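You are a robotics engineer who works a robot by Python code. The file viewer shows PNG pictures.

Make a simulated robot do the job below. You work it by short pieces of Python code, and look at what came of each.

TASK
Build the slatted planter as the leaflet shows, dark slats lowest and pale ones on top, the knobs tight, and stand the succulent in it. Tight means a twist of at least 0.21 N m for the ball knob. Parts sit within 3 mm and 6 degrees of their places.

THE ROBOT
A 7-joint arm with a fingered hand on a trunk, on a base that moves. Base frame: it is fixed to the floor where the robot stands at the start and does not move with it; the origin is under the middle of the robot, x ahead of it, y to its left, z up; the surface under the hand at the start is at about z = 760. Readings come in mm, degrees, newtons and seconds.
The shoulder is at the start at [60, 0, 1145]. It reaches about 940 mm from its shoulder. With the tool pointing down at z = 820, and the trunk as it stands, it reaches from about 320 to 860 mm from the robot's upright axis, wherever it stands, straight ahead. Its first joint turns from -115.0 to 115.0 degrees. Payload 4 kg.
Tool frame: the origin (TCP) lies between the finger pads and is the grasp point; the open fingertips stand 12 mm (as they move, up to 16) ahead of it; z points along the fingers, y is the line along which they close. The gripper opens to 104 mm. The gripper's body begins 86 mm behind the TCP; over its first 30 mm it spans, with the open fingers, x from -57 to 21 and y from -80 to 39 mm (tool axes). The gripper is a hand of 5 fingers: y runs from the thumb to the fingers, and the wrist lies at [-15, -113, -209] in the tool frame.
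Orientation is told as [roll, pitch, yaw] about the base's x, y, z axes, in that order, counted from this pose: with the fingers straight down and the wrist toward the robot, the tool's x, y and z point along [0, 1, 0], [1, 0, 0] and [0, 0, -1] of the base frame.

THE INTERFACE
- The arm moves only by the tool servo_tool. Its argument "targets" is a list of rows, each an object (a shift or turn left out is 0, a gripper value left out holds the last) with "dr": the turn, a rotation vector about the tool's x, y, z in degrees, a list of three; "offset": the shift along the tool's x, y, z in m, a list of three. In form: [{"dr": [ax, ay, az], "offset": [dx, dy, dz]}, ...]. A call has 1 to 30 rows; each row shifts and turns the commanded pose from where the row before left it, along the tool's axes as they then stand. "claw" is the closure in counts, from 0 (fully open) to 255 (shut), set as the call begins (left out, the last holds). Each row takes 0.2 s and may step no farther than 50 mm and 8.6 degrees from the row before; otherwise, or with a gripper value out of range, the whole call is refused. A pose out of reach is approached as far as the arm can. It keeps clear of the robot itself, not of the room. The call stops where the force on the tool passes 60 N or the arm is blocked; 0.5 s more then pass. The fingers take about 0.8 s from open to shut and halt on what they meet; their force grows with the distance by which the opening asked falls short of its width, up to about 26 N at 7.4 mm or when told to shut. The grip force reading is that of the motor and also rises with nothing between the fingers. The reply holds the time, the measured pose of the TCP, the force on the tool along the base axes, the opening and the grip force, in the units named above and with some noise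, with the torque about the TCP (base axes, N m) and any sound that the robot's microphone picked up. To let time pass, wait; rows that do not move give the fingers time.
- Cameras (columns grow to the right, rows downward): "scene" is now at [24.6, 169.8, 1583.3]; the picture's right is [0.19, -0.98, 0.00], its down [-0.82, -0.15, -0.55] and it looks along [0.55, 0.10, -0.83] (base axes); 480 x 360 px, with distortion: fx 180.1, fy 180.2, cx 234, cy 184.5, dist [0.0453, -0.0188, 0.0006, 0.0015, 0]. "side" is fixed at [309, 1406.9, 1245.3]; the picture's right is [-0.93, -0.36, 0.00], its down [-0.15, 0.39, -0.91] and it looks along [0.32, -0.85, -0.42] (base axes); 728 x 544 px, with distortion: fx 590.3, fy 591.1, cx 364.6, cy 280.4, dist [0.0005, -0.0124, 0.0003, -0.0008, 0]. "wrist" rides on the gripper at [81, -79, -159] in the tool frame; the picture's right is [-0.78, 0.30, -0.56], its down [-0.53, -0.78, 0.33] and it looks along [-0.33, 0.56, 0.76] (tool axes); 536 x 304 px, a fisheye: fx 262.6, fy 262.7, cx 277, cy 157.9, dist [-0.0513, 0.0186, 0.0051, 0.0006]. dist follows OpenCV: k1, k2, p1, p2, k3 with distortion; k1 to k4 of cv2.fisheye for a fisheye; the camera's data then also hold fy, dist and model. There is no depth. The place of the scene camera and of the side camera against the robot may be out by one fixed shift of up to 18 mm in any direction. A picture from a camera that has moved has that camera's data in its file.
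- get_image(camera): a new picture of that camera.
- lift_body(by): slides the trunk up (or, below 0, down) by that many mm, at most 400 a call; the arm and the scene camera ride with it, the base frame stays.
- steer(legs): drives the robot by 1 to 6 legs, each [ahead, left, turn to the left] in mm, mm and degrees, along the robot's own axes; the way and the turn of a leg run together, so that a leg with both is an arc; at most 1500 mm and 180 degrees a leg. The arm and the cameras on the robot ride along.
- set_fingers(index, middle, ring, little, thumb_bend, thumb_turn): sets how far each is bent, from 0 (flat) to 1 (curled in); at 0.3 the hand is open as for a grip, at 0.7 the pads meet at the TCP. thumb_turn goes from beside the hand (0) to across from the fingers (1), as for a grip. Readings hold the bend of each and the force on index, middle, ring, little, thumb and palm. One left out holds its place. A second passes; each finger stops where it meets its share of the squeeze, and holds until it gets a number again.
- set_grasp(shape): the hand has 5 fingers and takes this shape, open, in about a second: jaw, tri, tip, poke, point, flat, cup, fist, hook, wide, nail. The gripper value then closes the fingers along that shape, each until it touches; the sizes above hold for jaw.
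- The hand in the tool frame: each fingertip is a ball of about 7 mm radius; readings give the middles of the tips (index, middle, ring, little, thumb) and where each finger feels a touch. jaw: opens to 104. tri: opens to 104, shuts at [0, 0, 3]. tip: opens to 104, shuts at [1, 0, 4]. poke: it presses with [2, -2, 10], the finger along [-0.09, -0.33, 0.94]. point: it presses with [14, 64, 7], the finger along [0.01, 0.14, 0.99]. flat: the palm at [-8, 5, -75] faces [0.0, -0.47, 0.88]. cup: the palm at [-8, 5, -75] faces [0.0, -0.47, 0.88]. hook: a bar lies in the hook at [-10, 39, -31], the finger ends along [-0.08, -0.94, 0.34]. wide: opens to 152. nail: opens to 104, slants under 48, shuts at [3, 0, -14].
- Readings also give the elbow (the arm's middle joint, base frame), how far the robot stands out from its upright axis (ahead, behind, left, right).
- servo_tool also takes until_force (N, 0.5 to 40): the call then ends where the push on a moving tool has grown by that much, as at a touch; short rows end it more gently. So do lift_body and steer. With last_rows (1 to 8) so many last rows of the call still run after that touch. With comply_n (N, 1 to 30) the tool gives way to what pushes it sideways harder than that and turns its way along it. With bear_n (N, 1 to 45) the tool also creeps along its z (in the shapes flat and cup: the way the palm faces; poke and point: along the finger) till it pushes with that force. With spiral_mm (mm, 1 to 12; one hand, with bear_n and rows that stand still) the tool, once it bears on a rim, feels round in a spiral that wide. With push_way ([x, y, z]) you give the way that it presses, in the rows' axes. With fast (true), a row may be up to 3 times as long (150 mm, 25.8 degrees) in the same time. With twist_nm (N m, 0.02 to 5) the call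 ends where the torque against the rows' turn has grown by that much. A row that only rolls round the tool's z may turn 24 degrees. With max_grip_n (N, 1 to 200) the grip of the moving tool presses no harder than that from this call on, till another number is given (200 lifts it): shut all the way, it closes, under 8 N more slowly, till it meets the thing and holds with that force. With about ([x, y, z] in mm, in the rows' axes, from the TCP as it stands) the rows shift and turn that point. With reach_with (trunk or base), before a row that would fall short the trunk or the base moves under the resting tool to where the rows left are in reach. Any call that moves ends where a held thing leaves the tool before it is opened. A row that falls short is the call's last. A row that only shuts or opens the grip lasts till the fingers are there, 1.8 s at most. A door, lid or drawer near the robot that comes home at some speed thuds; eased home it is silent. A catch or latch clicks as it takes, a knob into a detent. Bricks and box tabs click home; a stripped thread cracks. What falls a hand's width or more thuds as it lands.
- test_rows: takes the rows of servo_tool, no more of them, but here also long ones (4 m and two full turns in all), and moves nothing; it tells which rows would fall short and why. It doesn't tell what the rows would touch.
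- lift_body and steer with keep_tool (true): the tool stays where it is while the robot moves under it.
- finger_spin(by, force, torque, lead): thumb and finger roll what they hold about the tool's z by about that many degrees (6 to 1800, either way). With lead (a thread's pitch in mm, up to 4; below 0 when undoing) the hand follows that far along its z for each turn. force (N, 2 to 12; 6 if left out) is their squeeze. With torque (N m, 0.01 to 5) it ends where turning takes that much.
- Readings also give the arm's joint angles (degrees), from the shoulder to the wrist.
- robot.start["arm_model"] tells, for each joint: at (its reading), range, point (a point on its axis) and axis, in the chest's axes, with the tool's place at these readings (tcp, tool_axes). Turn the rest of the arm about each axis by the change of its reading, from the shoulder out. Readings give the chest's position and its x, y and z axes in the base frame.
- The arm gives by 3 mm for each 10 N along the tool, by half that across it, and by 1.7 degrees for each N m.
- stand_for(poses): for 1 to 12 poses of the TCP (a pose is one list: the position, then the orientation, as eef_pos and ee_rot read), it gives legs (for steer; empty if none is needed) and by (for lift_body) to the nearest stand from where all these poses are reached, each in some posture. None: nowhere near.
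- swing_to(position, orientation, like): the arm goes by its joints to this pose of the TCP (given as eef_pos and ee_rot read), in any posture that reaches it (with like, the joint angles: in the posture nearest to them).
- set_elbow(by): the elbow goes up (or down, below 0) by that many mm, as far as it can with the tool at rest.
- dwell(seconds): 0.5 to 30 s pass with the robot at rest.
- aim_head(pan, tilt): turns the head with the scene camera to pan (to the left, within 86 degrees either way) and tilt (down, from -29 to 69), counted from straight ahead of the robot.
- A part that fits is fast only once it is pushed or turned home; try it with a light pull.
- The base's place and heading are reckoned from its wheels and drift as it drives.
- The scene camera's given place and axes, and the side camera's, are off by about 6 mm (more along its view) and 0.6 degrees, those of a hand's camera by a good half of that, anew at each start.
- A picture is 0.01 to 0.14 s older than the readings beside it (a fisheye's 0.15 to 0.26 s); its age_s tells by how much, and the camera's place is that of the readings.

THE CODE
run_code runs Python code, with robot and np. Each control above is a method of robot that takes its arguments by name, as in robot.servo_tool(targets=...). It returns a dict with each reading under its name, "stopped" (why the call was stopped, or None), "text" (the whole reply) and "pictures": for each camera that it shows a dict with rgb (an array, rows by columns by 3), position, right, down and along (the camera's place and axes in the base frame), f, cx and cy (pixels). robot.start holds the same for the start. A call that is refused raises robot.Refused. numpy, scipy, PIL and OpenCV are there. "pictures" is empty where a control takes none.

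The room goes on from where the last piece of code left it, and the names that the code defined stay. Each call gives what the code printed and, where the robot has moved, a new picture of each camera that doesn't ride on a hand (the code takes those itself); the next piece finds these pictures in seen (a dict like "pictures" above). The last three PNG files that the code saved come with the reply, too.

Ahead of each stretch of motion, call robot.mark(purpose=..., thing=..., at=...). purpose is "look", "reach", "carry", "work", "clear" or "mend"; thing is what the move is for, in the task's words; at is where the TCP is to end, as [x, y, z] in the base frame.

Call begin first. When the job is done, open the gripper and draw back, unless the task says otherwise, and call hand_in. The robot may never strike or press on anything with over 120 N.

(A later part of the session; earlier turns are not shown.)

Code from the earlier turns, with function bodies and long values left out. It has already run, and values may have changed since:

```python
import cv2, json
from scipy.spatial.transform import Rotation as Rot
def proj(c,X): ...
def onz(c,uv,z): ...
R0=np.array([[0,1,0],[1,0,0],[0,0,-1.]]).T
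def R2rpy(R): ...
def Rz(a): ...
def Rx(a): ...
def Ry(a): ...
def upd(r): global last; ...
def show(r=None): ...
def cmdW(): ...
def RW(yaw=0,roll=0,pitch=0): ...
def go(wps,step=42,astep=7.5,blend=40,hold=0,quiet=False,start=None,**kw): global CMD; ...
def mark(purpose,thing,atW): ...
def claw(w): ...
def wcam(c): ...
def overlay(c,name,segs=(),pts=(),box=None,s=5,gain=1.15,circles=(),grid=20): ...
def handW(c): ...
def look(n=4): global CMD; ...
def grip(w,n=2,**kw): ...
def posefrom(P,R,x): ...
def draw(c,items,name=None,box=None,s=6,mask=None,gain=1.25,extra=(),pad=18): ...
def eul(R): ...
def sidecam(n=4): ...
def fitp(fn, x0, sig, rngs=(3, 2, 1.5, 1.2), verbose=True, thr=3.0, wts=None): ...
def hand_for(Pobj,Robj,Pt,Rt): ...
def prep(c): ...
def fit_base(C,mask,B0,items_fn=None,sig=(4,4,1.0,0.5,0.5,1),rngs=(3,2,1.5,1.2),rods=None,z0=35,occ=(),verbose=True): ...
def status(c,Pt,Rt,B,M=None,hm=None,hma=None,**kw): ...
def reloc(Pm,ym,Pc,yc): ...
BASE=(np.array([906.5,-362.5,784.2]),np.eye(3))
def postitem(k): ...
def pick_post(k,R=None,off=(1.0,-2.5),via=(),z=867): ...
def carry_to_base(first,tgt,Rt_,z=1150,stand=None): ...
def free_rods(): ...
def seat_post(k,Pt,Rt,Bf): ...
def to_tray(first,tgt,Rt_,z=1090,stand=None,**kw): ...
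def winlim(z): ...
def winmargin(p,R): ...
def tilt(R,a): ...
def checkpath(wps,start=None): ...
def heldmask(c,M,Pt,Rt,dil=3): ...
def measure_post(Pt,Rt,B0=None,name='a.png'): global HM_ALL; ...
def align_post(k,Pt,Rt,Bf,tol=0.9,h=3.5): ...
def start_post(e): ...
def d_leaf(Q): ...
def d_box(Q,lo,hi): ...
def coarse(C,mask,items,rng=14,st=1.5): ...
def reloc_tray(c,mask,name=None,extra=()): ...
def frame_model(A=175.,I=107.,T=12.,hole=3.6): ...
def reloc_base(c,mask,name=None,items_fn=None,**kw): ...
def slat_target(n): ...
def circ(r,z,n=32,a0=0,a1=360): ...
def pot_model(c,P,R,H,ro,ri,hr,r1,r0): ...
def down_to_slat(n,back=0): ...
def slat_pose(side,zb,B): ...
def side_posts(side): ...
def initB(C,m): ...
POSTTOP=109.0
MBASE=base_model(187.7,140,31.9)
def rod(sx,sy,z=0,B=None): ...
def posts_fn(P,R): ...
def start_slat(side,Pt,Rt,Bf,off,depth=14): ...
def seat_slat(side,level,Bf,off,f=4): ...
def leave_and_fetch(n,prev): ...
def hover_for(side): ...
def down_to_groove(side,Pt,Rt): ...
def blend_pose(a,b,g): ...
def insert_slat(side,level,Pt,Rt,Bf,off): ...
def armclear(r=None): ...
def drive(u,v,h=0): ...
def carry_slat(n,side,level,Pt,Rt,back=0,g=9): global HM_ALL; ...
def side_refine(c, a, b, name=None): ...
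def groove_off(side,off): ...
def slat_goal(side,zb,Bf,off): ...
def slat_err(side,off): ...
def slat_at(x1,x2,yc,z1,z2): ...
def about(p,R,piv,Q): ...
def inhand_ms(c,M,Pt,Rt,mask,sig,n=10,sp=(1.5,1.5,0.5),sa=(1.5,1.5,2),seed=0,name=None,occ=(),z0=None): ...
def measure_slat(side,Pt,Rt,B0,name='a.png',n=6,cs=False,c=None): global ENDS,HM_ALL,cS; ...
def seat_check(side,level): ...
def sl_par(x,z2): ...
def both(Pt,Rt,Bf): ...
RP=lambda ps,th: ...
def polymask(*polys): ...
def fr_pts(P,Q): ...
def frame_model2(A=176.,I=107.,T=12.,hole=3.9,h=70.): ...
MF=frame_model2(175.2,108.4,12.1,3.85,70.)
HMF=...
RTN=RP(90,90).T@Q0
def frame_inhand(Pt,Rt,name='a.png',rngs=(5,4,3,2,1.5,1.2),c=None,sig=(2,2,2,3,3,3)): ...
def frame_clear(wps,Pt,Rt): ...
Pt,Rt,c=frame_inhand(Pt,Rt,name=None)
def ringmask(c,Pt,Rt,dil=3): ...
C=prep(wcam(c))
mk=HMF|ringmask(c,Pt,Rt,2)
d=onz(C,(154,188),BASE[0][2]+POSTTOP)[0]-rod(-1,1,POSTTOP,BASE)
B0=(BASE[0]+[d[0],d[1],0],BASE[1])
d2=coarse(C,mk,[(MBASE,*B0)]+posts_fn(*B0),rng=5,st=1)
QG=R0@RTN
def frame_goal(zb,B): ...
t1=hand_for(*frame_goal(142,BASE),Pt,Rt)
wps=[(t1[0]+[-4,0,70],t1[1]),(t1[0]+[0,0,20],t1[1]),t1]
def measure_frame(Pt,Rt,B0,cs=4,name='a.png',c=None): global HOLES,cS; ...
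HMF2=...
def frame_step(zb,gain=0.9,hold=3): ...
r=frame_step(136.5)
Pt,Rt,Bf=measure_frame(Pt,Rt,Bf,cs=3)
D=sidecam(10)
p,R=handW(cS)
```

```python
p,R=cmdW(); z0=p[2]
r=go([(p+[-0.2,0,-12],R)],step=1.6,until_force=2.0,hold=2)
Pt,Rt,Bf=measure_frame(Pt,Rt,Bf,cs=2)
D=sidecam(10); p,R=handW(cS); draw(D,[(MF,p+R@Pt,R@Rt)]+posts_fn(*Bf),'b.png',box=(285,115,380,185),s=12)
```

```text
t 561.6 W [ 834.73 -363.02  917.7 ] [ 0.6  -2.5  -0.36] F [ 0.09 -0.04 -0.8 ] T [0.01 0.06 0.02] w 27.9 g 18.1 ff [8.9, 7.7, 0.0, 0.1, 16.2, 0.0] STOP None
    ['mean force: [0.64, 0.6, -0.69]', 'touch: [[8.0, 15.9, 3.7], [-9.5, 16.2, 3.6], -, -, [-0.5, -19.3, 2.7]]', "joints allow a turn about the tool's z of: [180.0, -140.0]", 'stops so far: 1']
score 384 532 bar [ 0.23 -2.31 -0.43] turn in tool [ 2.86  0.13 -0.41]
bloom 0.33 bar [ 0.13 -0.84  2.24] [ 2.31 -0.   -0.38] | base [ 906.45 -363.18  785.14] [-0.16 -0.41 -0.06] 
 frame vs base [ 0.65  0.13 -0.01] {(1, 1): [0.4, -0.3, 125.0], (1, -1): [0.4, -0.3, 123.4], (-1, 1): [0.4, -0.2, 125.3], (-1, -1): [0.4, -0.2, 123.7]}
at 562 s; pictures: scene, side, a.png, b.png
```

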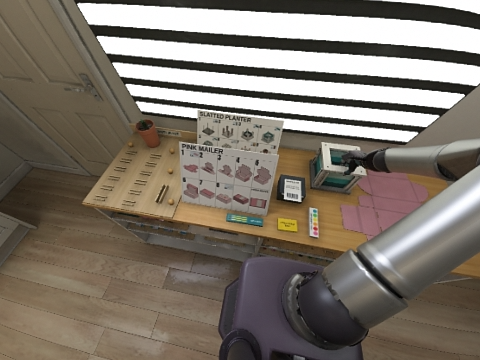

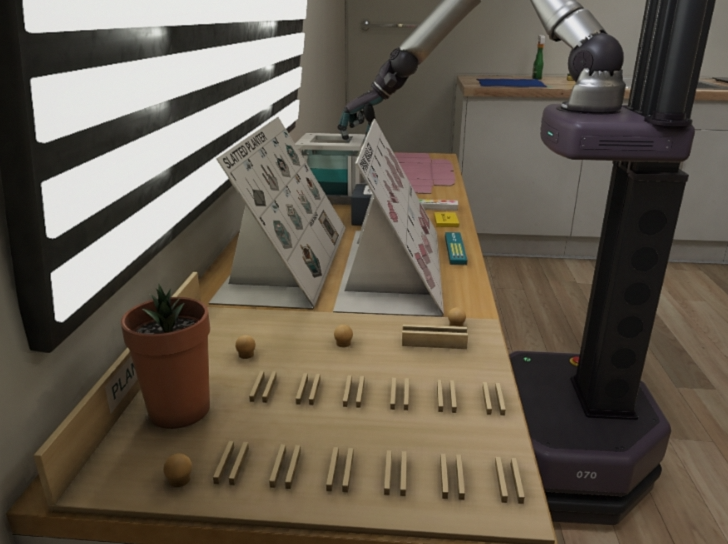

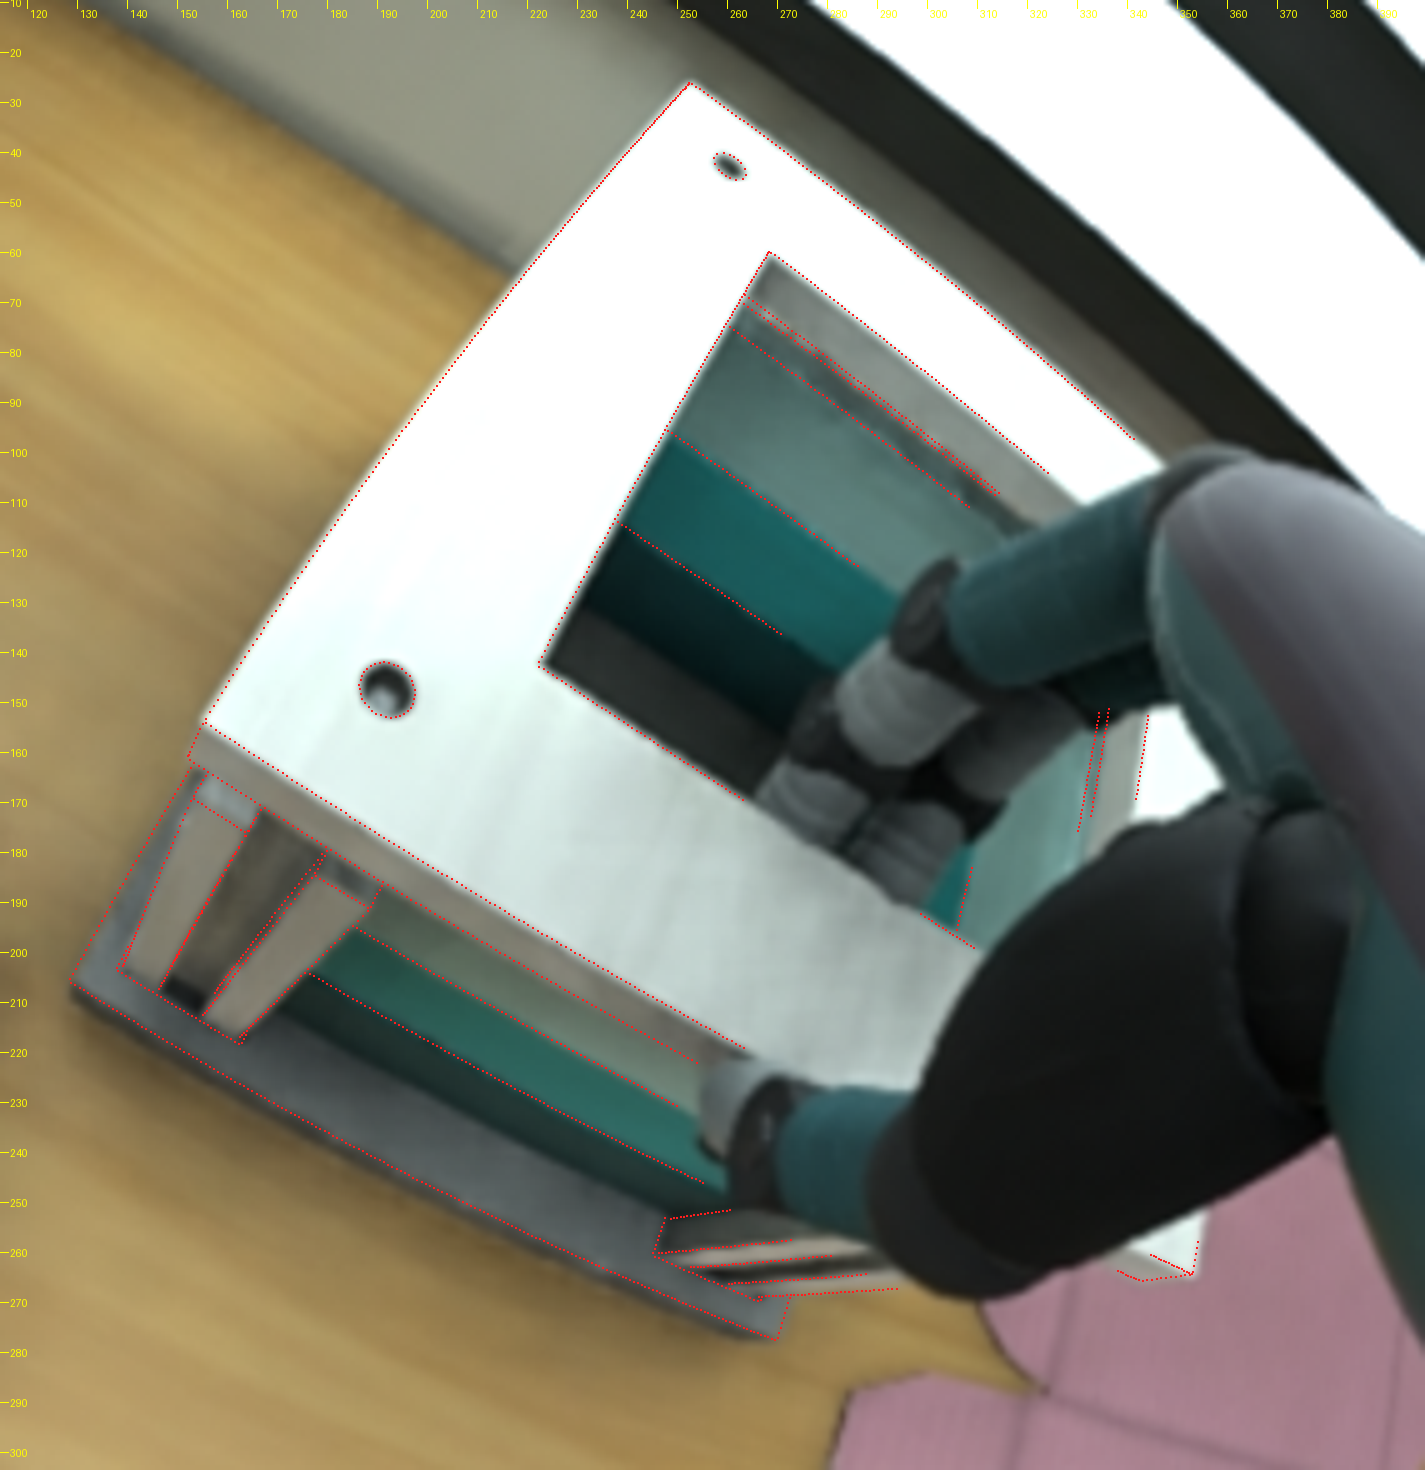

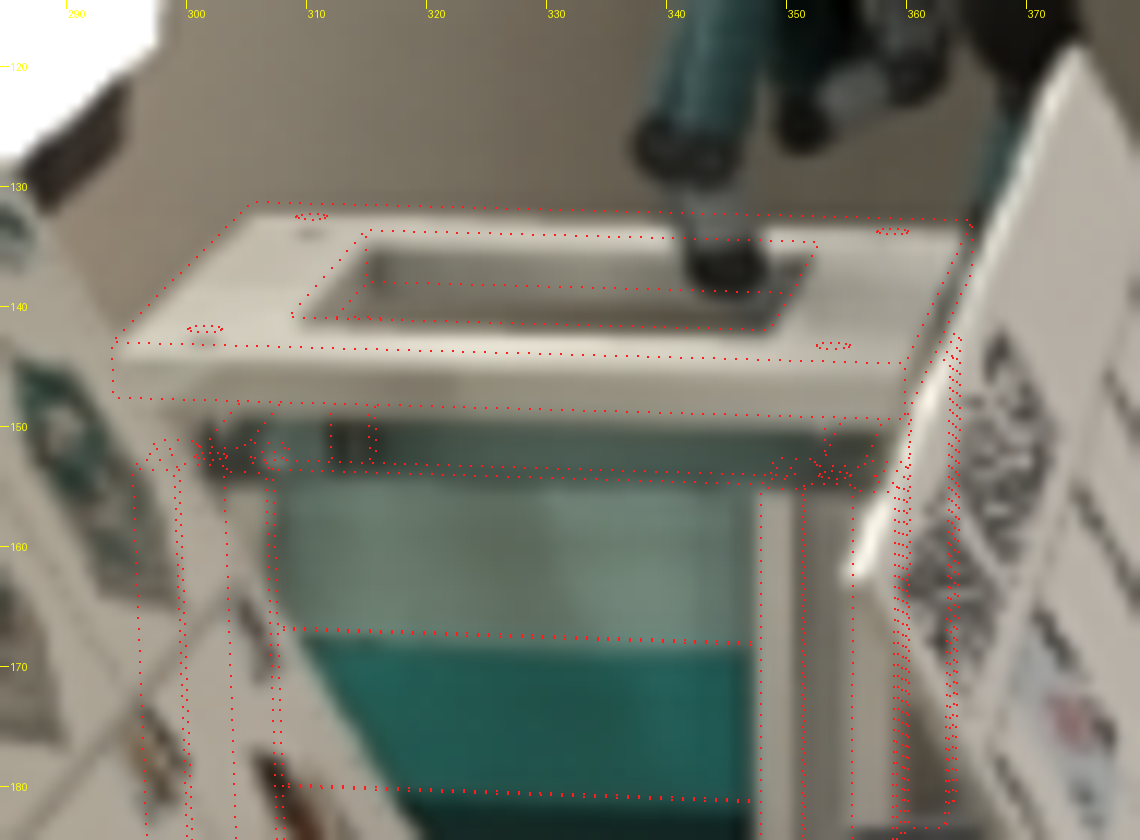

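```python
p,R=cmdW()
r=go([(p+[-0.2,0.2,-19],Rx(-0.4)@R)],step=2.5,until_force=3.5,hold=1)
Pt,Rt,Bf=measure_frame(Pt,Rt,Bf,cs=2)
D=sidecam(10); overlay(D,'b.png',box=(285,115,380,185),s=12)
```

```text
t 564.2 W [ 835.49 -364.02  901.5 ] [ 0.6  -2.5  -0.36] F [0.17 0.14 0.8 ] T [0.01 0.06 0.  ] w 28.0 g 18.5 ff [8.7, 8.2, 0.1, 0.0, 16.6, 0.1] STOP stopped in row 10: the force on the tool changed by as much as was asked; the commanded pose now lies on the row's line, as far along as the tool got
    ['touch: [[7.8, 16.3, 4.4], [-8.9, 15.9, 3.0], -, -, [-0.8, -18.1, 2.9]]', "joints allow a turn about the tool's z of: [180.0, -150.0]", 'stops so far: 1', "stopped in row 10: the force on the tool changed by as much as was asked; the commanded pose now lies on the row's line, as far along as the tool got"]
score 413 531 bar [ 0.29 -2.58 -0.88] turn in tool [ 3.14 -0.5  -0.4 ]
bloom 0.29 bar [ 0.2  -1.14  1.8 ] [ 2.53 -0.59 -0.37] | base [ 906.02 -363.59  786.01] [-0.02 -0.02 -0.18] 
 frame vs base [-0.07  0.07  0.01] {(1, 1): [-0.4, 0.3, 108.3], (1, -1): [-0.4, 0.3, 108.5], (-1, 1): [-0.4, 0.3, 108.5], (-1, -1): [-0.4, 0.3, 108.7]}
at 564 s; pictures: scene, side, a.png, b.png
```

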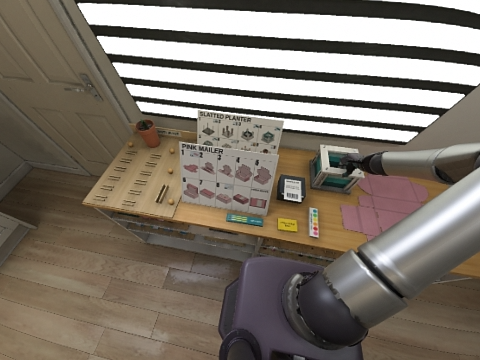

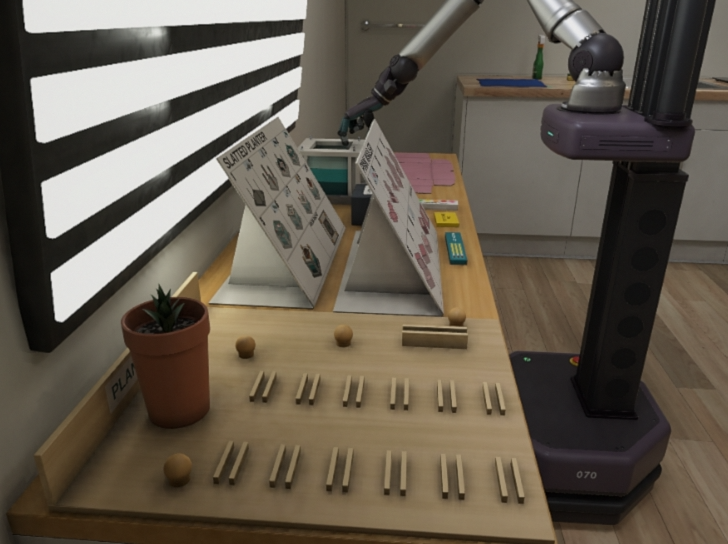

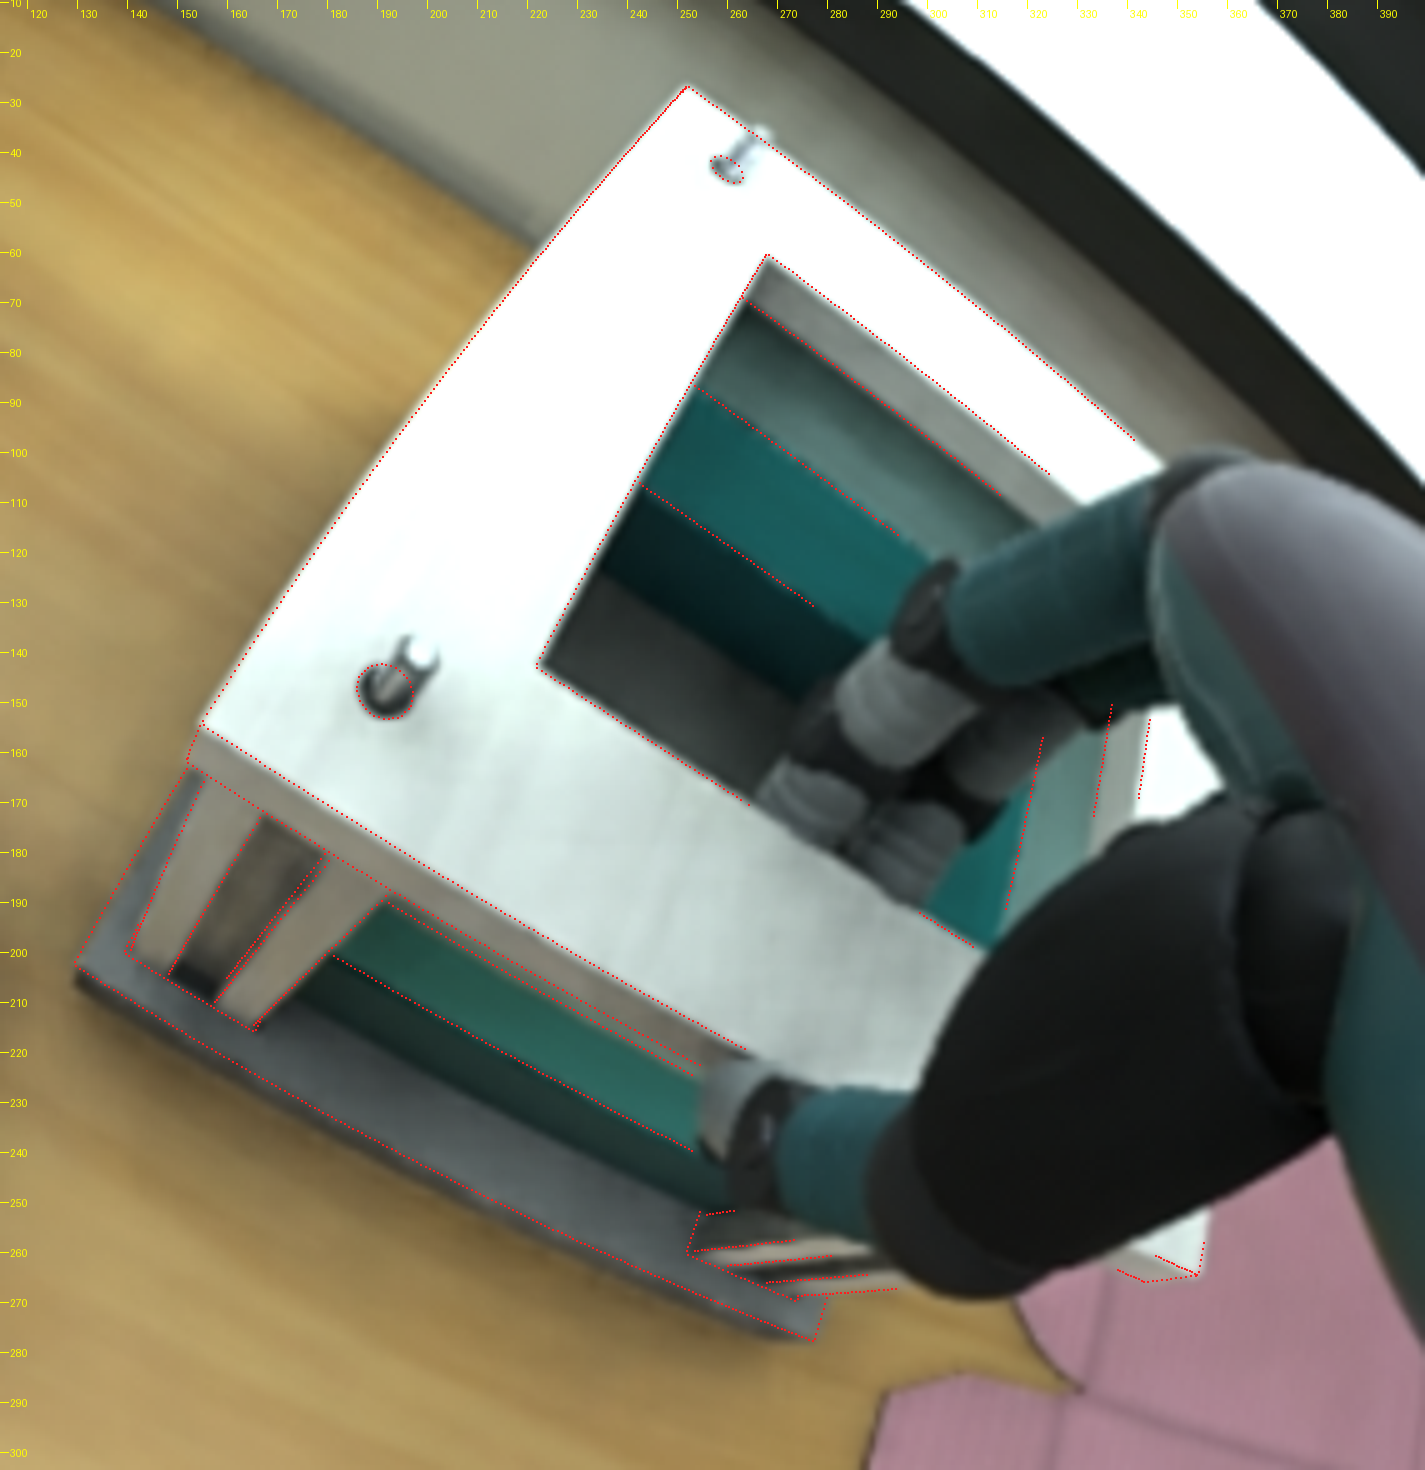

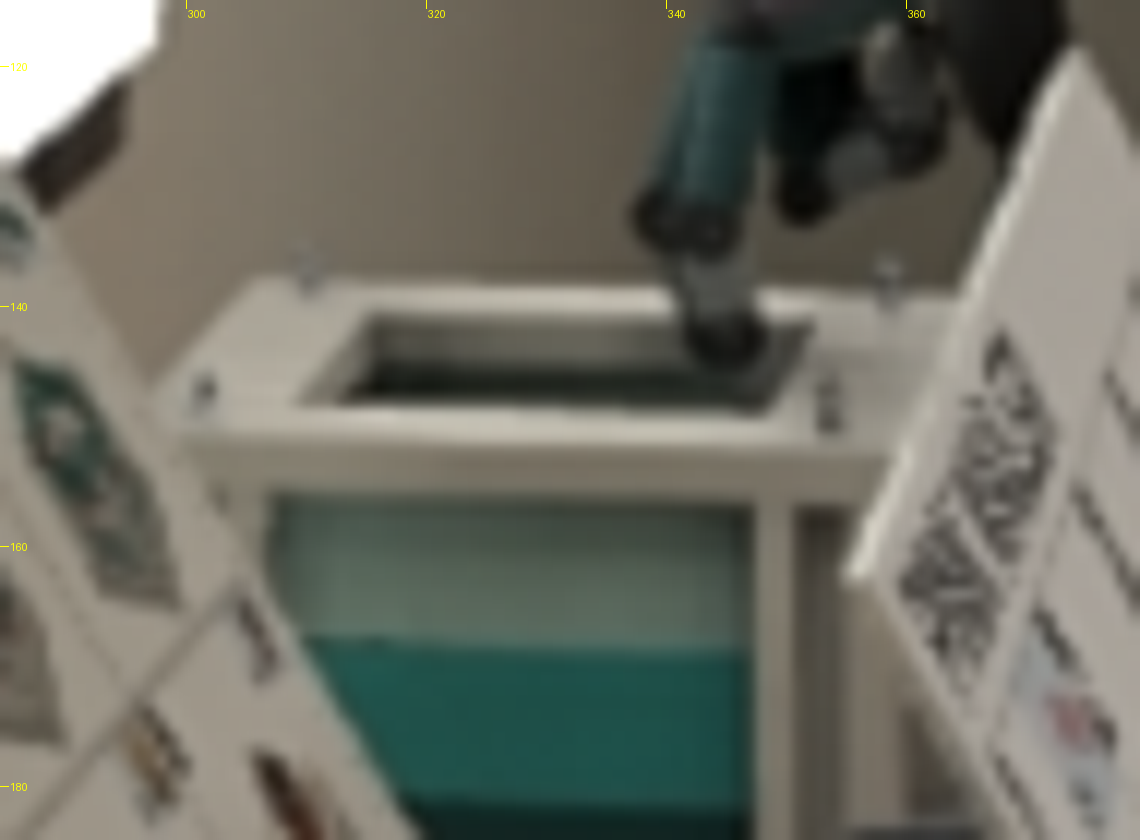

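```python
FRB=(np.array([-0.4,0.3,POSTTOP+6.05]),QG)
def all_fn(P,R): return posts_fn(P,R)+[(MF,P+R@FRB[0],R@FRB[1])]
KN={'k1':np.array([598,405,787.2]),'k2':np.array([776,480,787.2]),'k3':np.array([918,526.5,787.2]),'k4':np.array([922,788.5,787.2])}
p,R=cmdW(); mark('clear','top frame',[p[0],p[1],960])
r=grip(48,2); p,R=cmdW(); k='k1'; mark('reach','ball knob',KN[k]+[0,0,3.5])
STT=(150,300); hv=KN[k][:2]+[15,0]
first=[([p[0],p[1],960],R),([790,-230,1075],RW(0))]
r=to_tray(first,hv,RW(0),z=1085); assert not r['stopped']
r=upd(robot.set_grasp(shape='tip')); show(r); print(r['fingertips']); armclear()
c=look(8); C=wcam(c); overlay(C,'a.png',box=(60,20,400,304),s=4)
print([proj(C,KN[k]).round(1) for k in KN])
D=sidecam(10); overlay(D,'b.png',box=(325,315,365,355),s=20); overlay(D,'c.png',box=(155,448,200,493),s=20)
```

```text
t 565.8 W [ 835.46 -364.34  901.5 ] [ 0.5  -2.6  -0.46] F [ 0.92 -0.63 -0.4 ] T [ 0.02 -0.03  0.  ] w 47.9 g 0.0 ff [0.0, 0.0, 0.0, 0.0, 0.1, 0.0] STOP None
    ['mean force: [0.0, 0.49, 0.23]', "joints allow a turn about the tool's z of: [180.0, -150.0]", 'stops so far: 1']
t 568.6 W [ 684.86  -53.07 1083.5 ] [-0.3  -0.4  -0.06] F [ 0.27 -0.12  0.5 ] T [0.02 0.   0.  ] w 47.9 g 0.1 ff [0.0, 0.1, 0.1, 0.0, 0.0, 0.0] STOP None
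    ["joints allow a turn about the tool's z of: [190.0, 0.0]", 'stops so far: 1']
leg [-72.8 458.2  -0.3] rob [147.14 298.53  -0.16]
t 571.7 W [ 611.26  403.5  1085.1 ] [-0.3  -0.3  -0.26] F [-0.01  0.22  0.2 ] T [-0.03  0.01  0.02] w 47.9 g 0.2 ff [0.0, 0.1, 0.0, 0.0, 0.0, 0.0] STOP None
    ['stops so far: 1']
t 573.1 W [ 611.13  403.45 1085.  ] [-0.2  -0.3  -0.26] F [ 0.69 -0.42 -0.3 ] T [-0.02 -0.04  0.03] w 94.0 g 0.0 ff [0.1, 0.0, 0.0, 0.0, 0.1, 0.1] STOP None
    ['stops so far: 1']
[[1.2, 58.1, 2.9], [-8.4, -3.8, -45.2], [-25.5, -6.9, -55.6], [-35.8, -8.7, -61.7], [0.7, -59.4, 2.2]]
  elbow [ 222.31  306.89 1493.9 ] forearm axis to leaflets 337 444 joints [-28.4, 2.3, -11.6, 122.7, -28.3, 21.3, 40.4]
[array([[175., 242.]]), array([[182.4, 139.2]]), array([[197. ,  80.5]]), array([[113.6,  22.9]])]
at 573 s; pictures: scene, side, a.png, b.png, c.png
```

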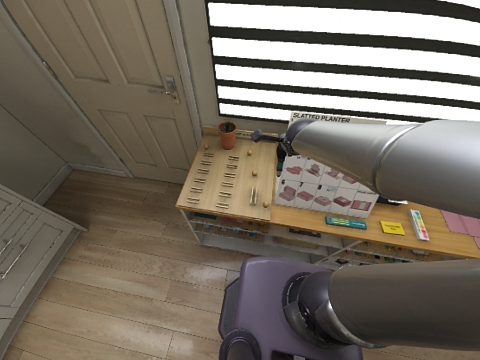

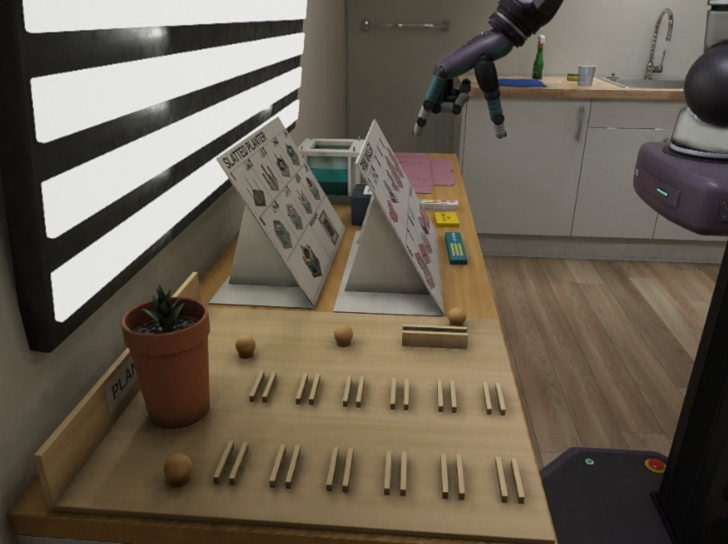

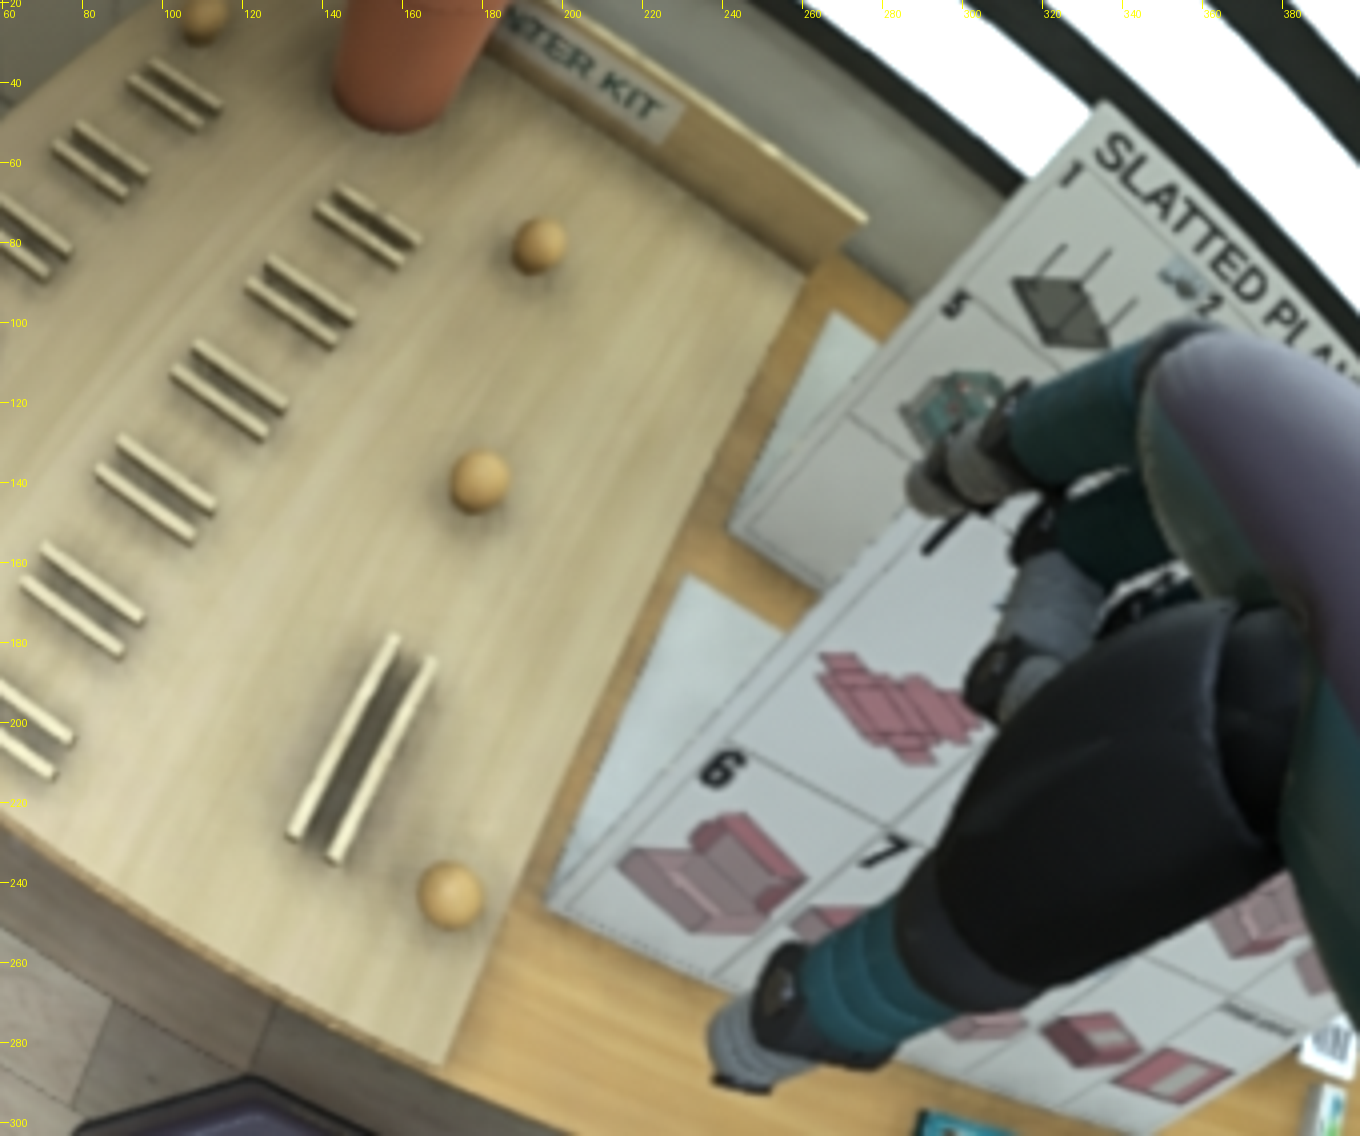

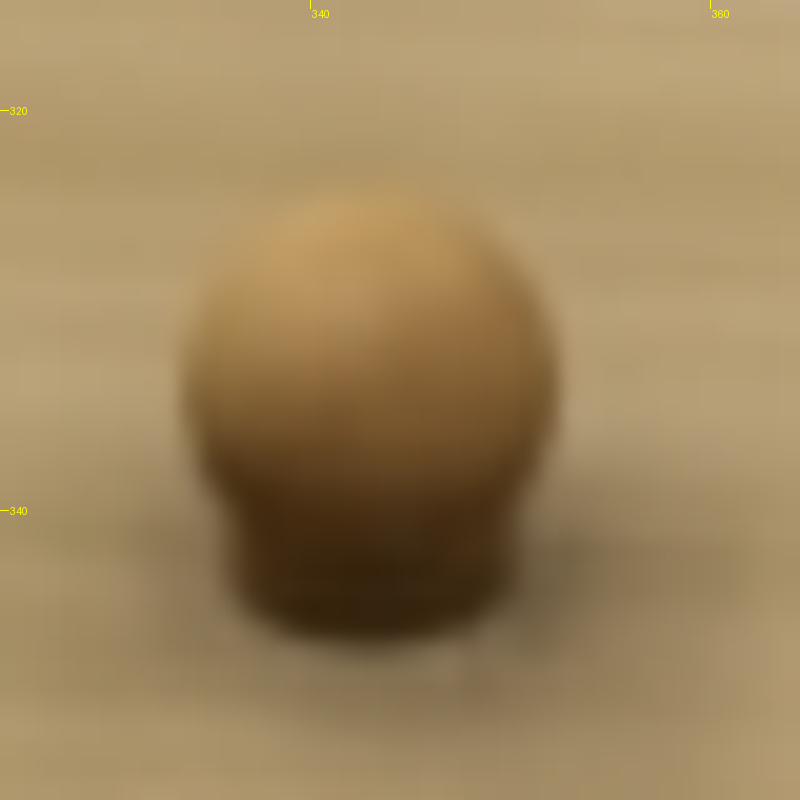

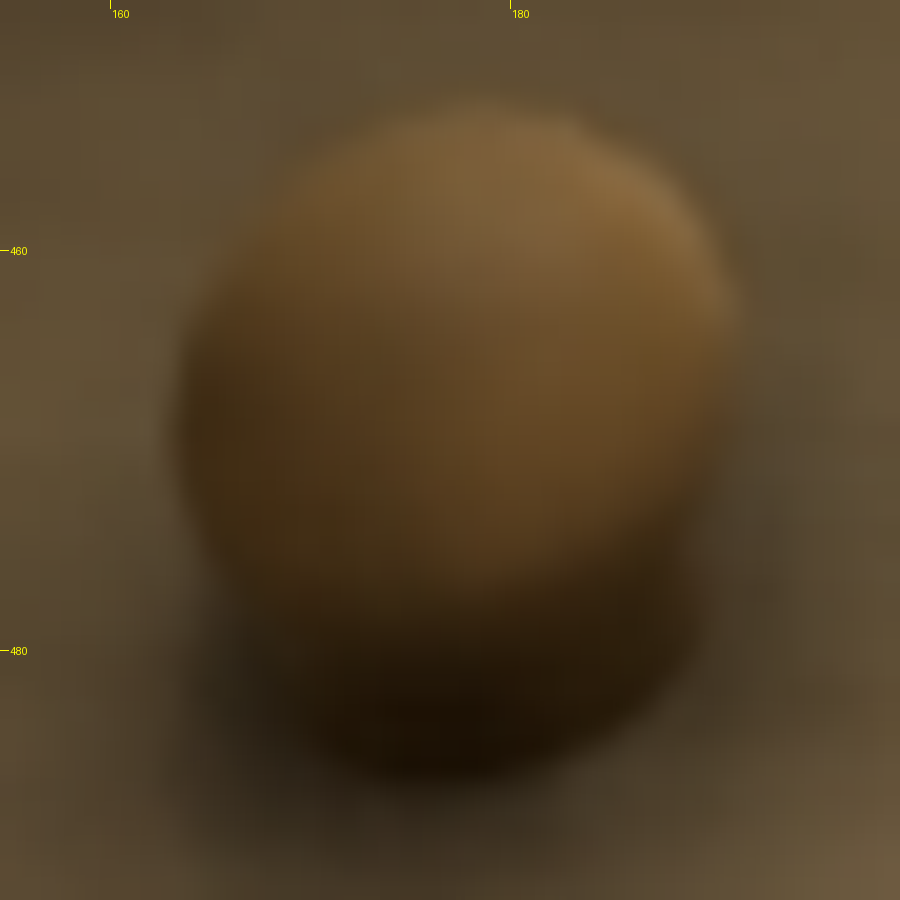

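```python
def ball_model(C,P,r=13.5,neck=None,n=28):
    d=P-C['position']; L=np.linalg.norm(d); d/=L; a=np.cross(d,[0.3,0.2,1]); a/=np.linalg.norm(a); b=np.cross(d,a)
    rr=r*np.sqrt(1-(r/L)**2); o=-d*r*r/L; t=np.linspace(0,2*np.pi,n+1); pts=o+rr/np.cos(np.pi/n/1.5)*(np.cos(t)[:,None]*a+np.sin(t)[:,None]*b)
    return dict(S=np.stack([pts[:-1],pts[1:]],1),B=np.zeros((0,2,3)))
def ball_fit(C,P0,mask=None,r=13.5,sig=(4,4,0.3,0.02),rngs=(3,2,1.5,1.2),verbose=False,thr=1.5):
    prep(C)
    def fn(x): P=P0+x[:3]; return [(C,mask,[(ball_model(C,P,r+x[3]),P,np.eye(3))])]
    x=fitp(fn,np.zeros(4),sig,rngs=rngs,verbose=verbose,thr=thr); return P0+x[:3],r+x[3]
for kk,uv in (('k1',(172.2,243)),('k2',(179.3,139.8)),('k3',(194.5,80.3))):
    P,rr=ball_fit(C,onz(C,uv,787.2)[0],sig=(3,3,0.05,1.0)); print(kk,P,rr,P-KN[kk])
    if kk=='k1': K1=P
Pk=KN['k2']; L=(Pk-D['position'])@D['along']; print('side r',19.1/2*np.linalg.norm(Pk-D['position'])/D['f']*(L/np.linalg.norm(Pk-D['position'])), 'neck r',14.6/2*L/D['f'])
print(proj(D,Pk), proj(D,Pk+[0,0,-16.8]), proj(D,Pk+[0,0,-16.8]+10.5*np.array([-0.45,0.89,0])))
```

```text
k1 [594.4  410.34 787.2 ] 13.571772446707035 [-3.6   5.34 -0.  ]
k2 [769.27 484.29 787.2 ] 15.01562182349266 [-6.73  4.29 -0.  ]
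k3 [916.3  532.84 787.2 ] 13.293554082097367 [-1.7   6.34  0.  ]
side r 14.749696385797693 neck r 11.27463702788724
[[342.96 333.65]] [[343.08 343.08]] [[345.42 346.32]]
at 573 s; pictures: none, as the robot has not moved
```

```python
KT=np.array([1.0,-1.5,3.0]); R=RW(0)
tg=K1-R@KT; mark('reach','ball knob',tg)
r=go([(tg+[0,0,110],R),(tg+[0,0,30],R),(tg,R)],step=40,blend=18,hold=2,claw=claw(43)); print(r['fingertips']); armclear()
c=look(8); C=wcam(c); p,R=handW(c); overlay(C,'a.png',box=(220,120,340,260),s=9); print(proj(C,K1),R.T@(K1-p))
```

```text
t 576.4 W [596.96 407.31 790.9 ] [-0.2   0.1  -0.06] F [ 0.5  -0.11  1.  ] T [ 0.01  0.01 -0.02] w 41.6 g 0.0 ff [0.1, 0.1, 0.0, 0.1, 0.1, 0.0] STOP None
    ['mean force: [0.02, 0.05, 0.03]', "joints allow a turn about the tool's z of: [200.0, -200.0]", 'stops so far: 1']
[[0.2, 28.6, 4.5], [-8.0, -3.9, -47.1], [-25.5, -6.9, -55.6], [-36.6, -7.5, -61.0], [-0.5, -29.5, 3.3]]
  elbow [ 356.08  599.57 1249.8 ] forearm axis to leaflets 218 368 joints [-64.1, 72.2, -46.3, 125.2, -22.6, -37.6, 77.2]
[[268.5  203.63]] [ 3.86 -1.95  2.69]
at 576 s; pictures: scene, side, a.png
```

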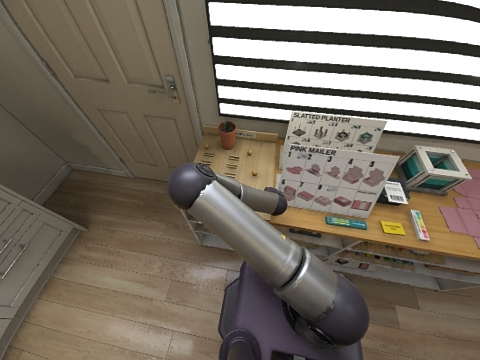

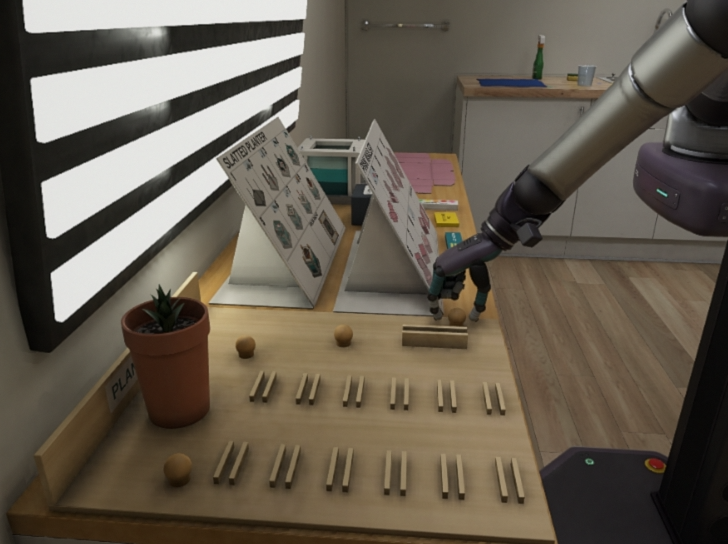

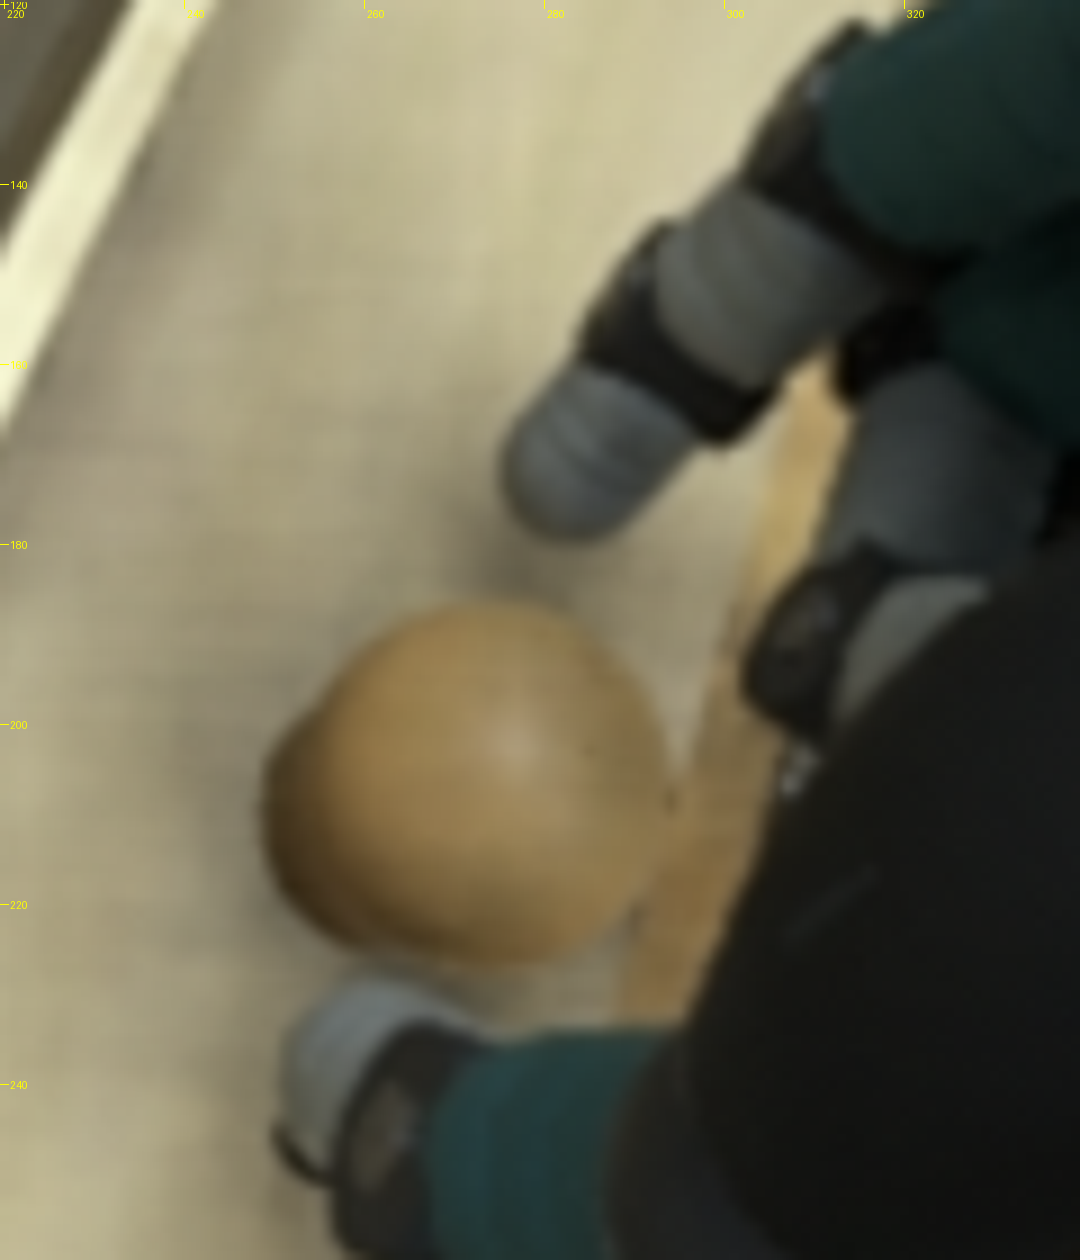

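```python
def knob_model(C,P,Q,r=15.,rn=11.3,h=17.3,n=32):
    # local frame of the knob (z up), silhouette of the ball plus the neck's bottom rim outside it
    cl=Q.T@(C['position']-P); L=np.linalg.norm(cl); d=-cl/L; a=np.cross(d,[0.3,0.2,1]); a/=np.linalg.norm(a); b=np.cross(d,a)
    t=np.linspace(0,2*np.pi,n+1); pts=-d*r*r/L+r*np.sqrt(1-(r/L)**2)*1.002*(np.cos(t)[:,None]*a+np.sin(t)[:,None]*b)
    a0=np.arctan2(cl[1],cl[0]); tt=a0+np.radians(np.linspace(-62,62,11)); rim=np.c_[rn*np.cos(tt),rn*np.sin(tt),np.full(11,-h)]
    S=np.stack([pts[:-1],pts[1:]],1); dn=np.array([0,0,-1.]); dn=dn-d*(dn@d); dn/=np.linalg.norm(dn)
    k0=np.arctan2(dn@b,dn@a); t2=k0+np.radians(np.linspace(62,298,n-7)); pts=-d*r*r/L+r*np.sqrt(1-(r/L)**2)*1.002*(np.cos(t2)[:,None]*a+np.sin(t2)[:,None]*b)
    return dict(S=np.vstack([np.stack([pts[:-1],pts[1:]],1),np.stack([rim[:-1],rim[1:]],1)]),B=np.zeros((0,2,3)))
P0=onz(C,(273.6,206.3),787.5)[0]; prep(C)
def fn(x):
    P=P0+x[:3]; return [(C,None,[(knob_model(C,P,np.eye(3),15+x[3],11.3+x[4],17.3+x[5]),P,np.eye(3))])]
x=fitp(fn,np.zeros(6),[2,2,0.3,0.6,0.4,1.0],rngs=(2,1.5,1.2),thr=1.5); print(P0+x[:3],R.T@(P0+x[:3]-p))
draw(C,fn(x)[0][2],'a.png',box=(240,175,310,235),s=14)
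```

```text
fitp n 33 med|r| 0.14 
   x  [-0.66 -0.06 -0.01 -0.07  0.   -0.14] 
   sd [0.36 0.31 0.3  0.23 0.31 0.75]
[593.83 405.86 787.49] [-0.61 -2.51  2.42]
at 576 s; pictures: a.png
```

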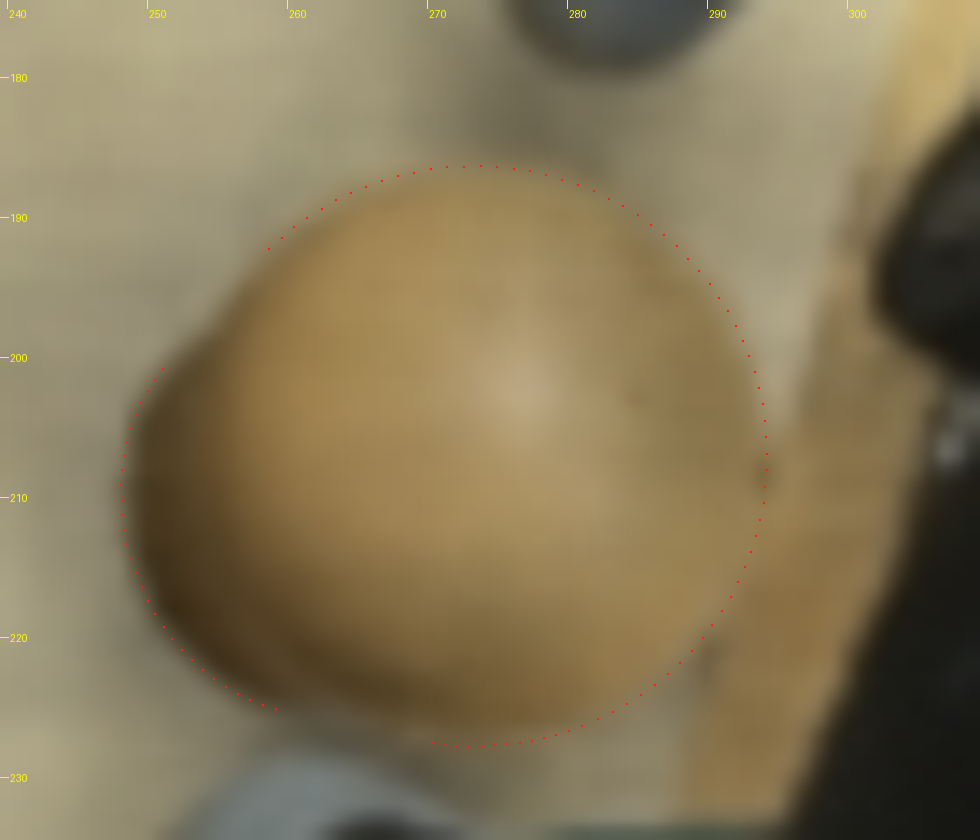

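```python
r=grip(None,2,max_grip_n=9); print(r['fingertips'])
HMK=polymask([(270,172),(282,150),(300,120),(345,97),(400,105),(536,170),(536,304),(400,304),(330,285),(285,268),(255,255),(249,235),(254,222),(266,219),(280,226),(296,225),(302,205),(300,185),(290,186),(282,191),(272,187)])
def knob_inhand(Kt,Rk,name='a.png',c=None,sig=(1.5,1.5,0.6,4,4)):
    c=c or look(8); C=prep(wcam(c)); p,R=handW(c)
    def fn(x):
        P=p+R@(Kt+x[:3]); Q=Rot.from_rotvec(R@[x[3],x[4],0],degrees=True).as_matrix()@R@Rk
        return [(C,HMK,[(knob_model(C,P,Q,14.93,11.3,17.2),P,Q)])]
    x=fitp(fn,np.zeros(5),sig,rngs=(3,2,1.5,1.2),thr=1.5,verbose=False); M,P,Q=fn(x)[0][2][0]
    a,b=R.T@(P-p),R.T@Q; print('ball in tool',a,'axis',(b@[0,0,-1]).round(3),'bottom',a+b@[0,0,-17.2])
    if name: draw(C,[(M,P,Q)],name,mask=HMK,box=(235,165,315,245),s=12)
    return a,b,c
Kt,Rk,c=knob_inhand(R.T@(P0+x[:3]-p),R0.T)
```

```text
t 578.5 W [596.98 406.86 791.  ] [-0.2   0.1  -0.06] F [ 0.2  -0.53  0.8 ] T [ 0.01 -0.01 -0.01] w 23.7 g 8.6 ff [7.7, 0.1, 0.1, 0.0, 7.6, 0.0] STOP None
    ['mean force: [-0.07, 0.01, 0.19]', 'touch: [[1.4, 12.6, 4.1], -, -, -, [0.5, -14.9, 4.2]]', "joints allow a turn about the tool's z of: [200.0, -200.0]", 'stops so far: 1']
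[[0.1, 17.3, 4.0], [-8.2, -3.8, -54.9], [-25.0, -7.2, -63.8], [-36.1, -8.4, -67.9], [0.1, -19.3, 3.0]]
ball in tool [-0.08 -1.3   2.39] axis [-0.01  0.01  1.  ] bottom [-0.23 -1.09 19.59]
at 578 s; pictures: scene, side, a.png
```

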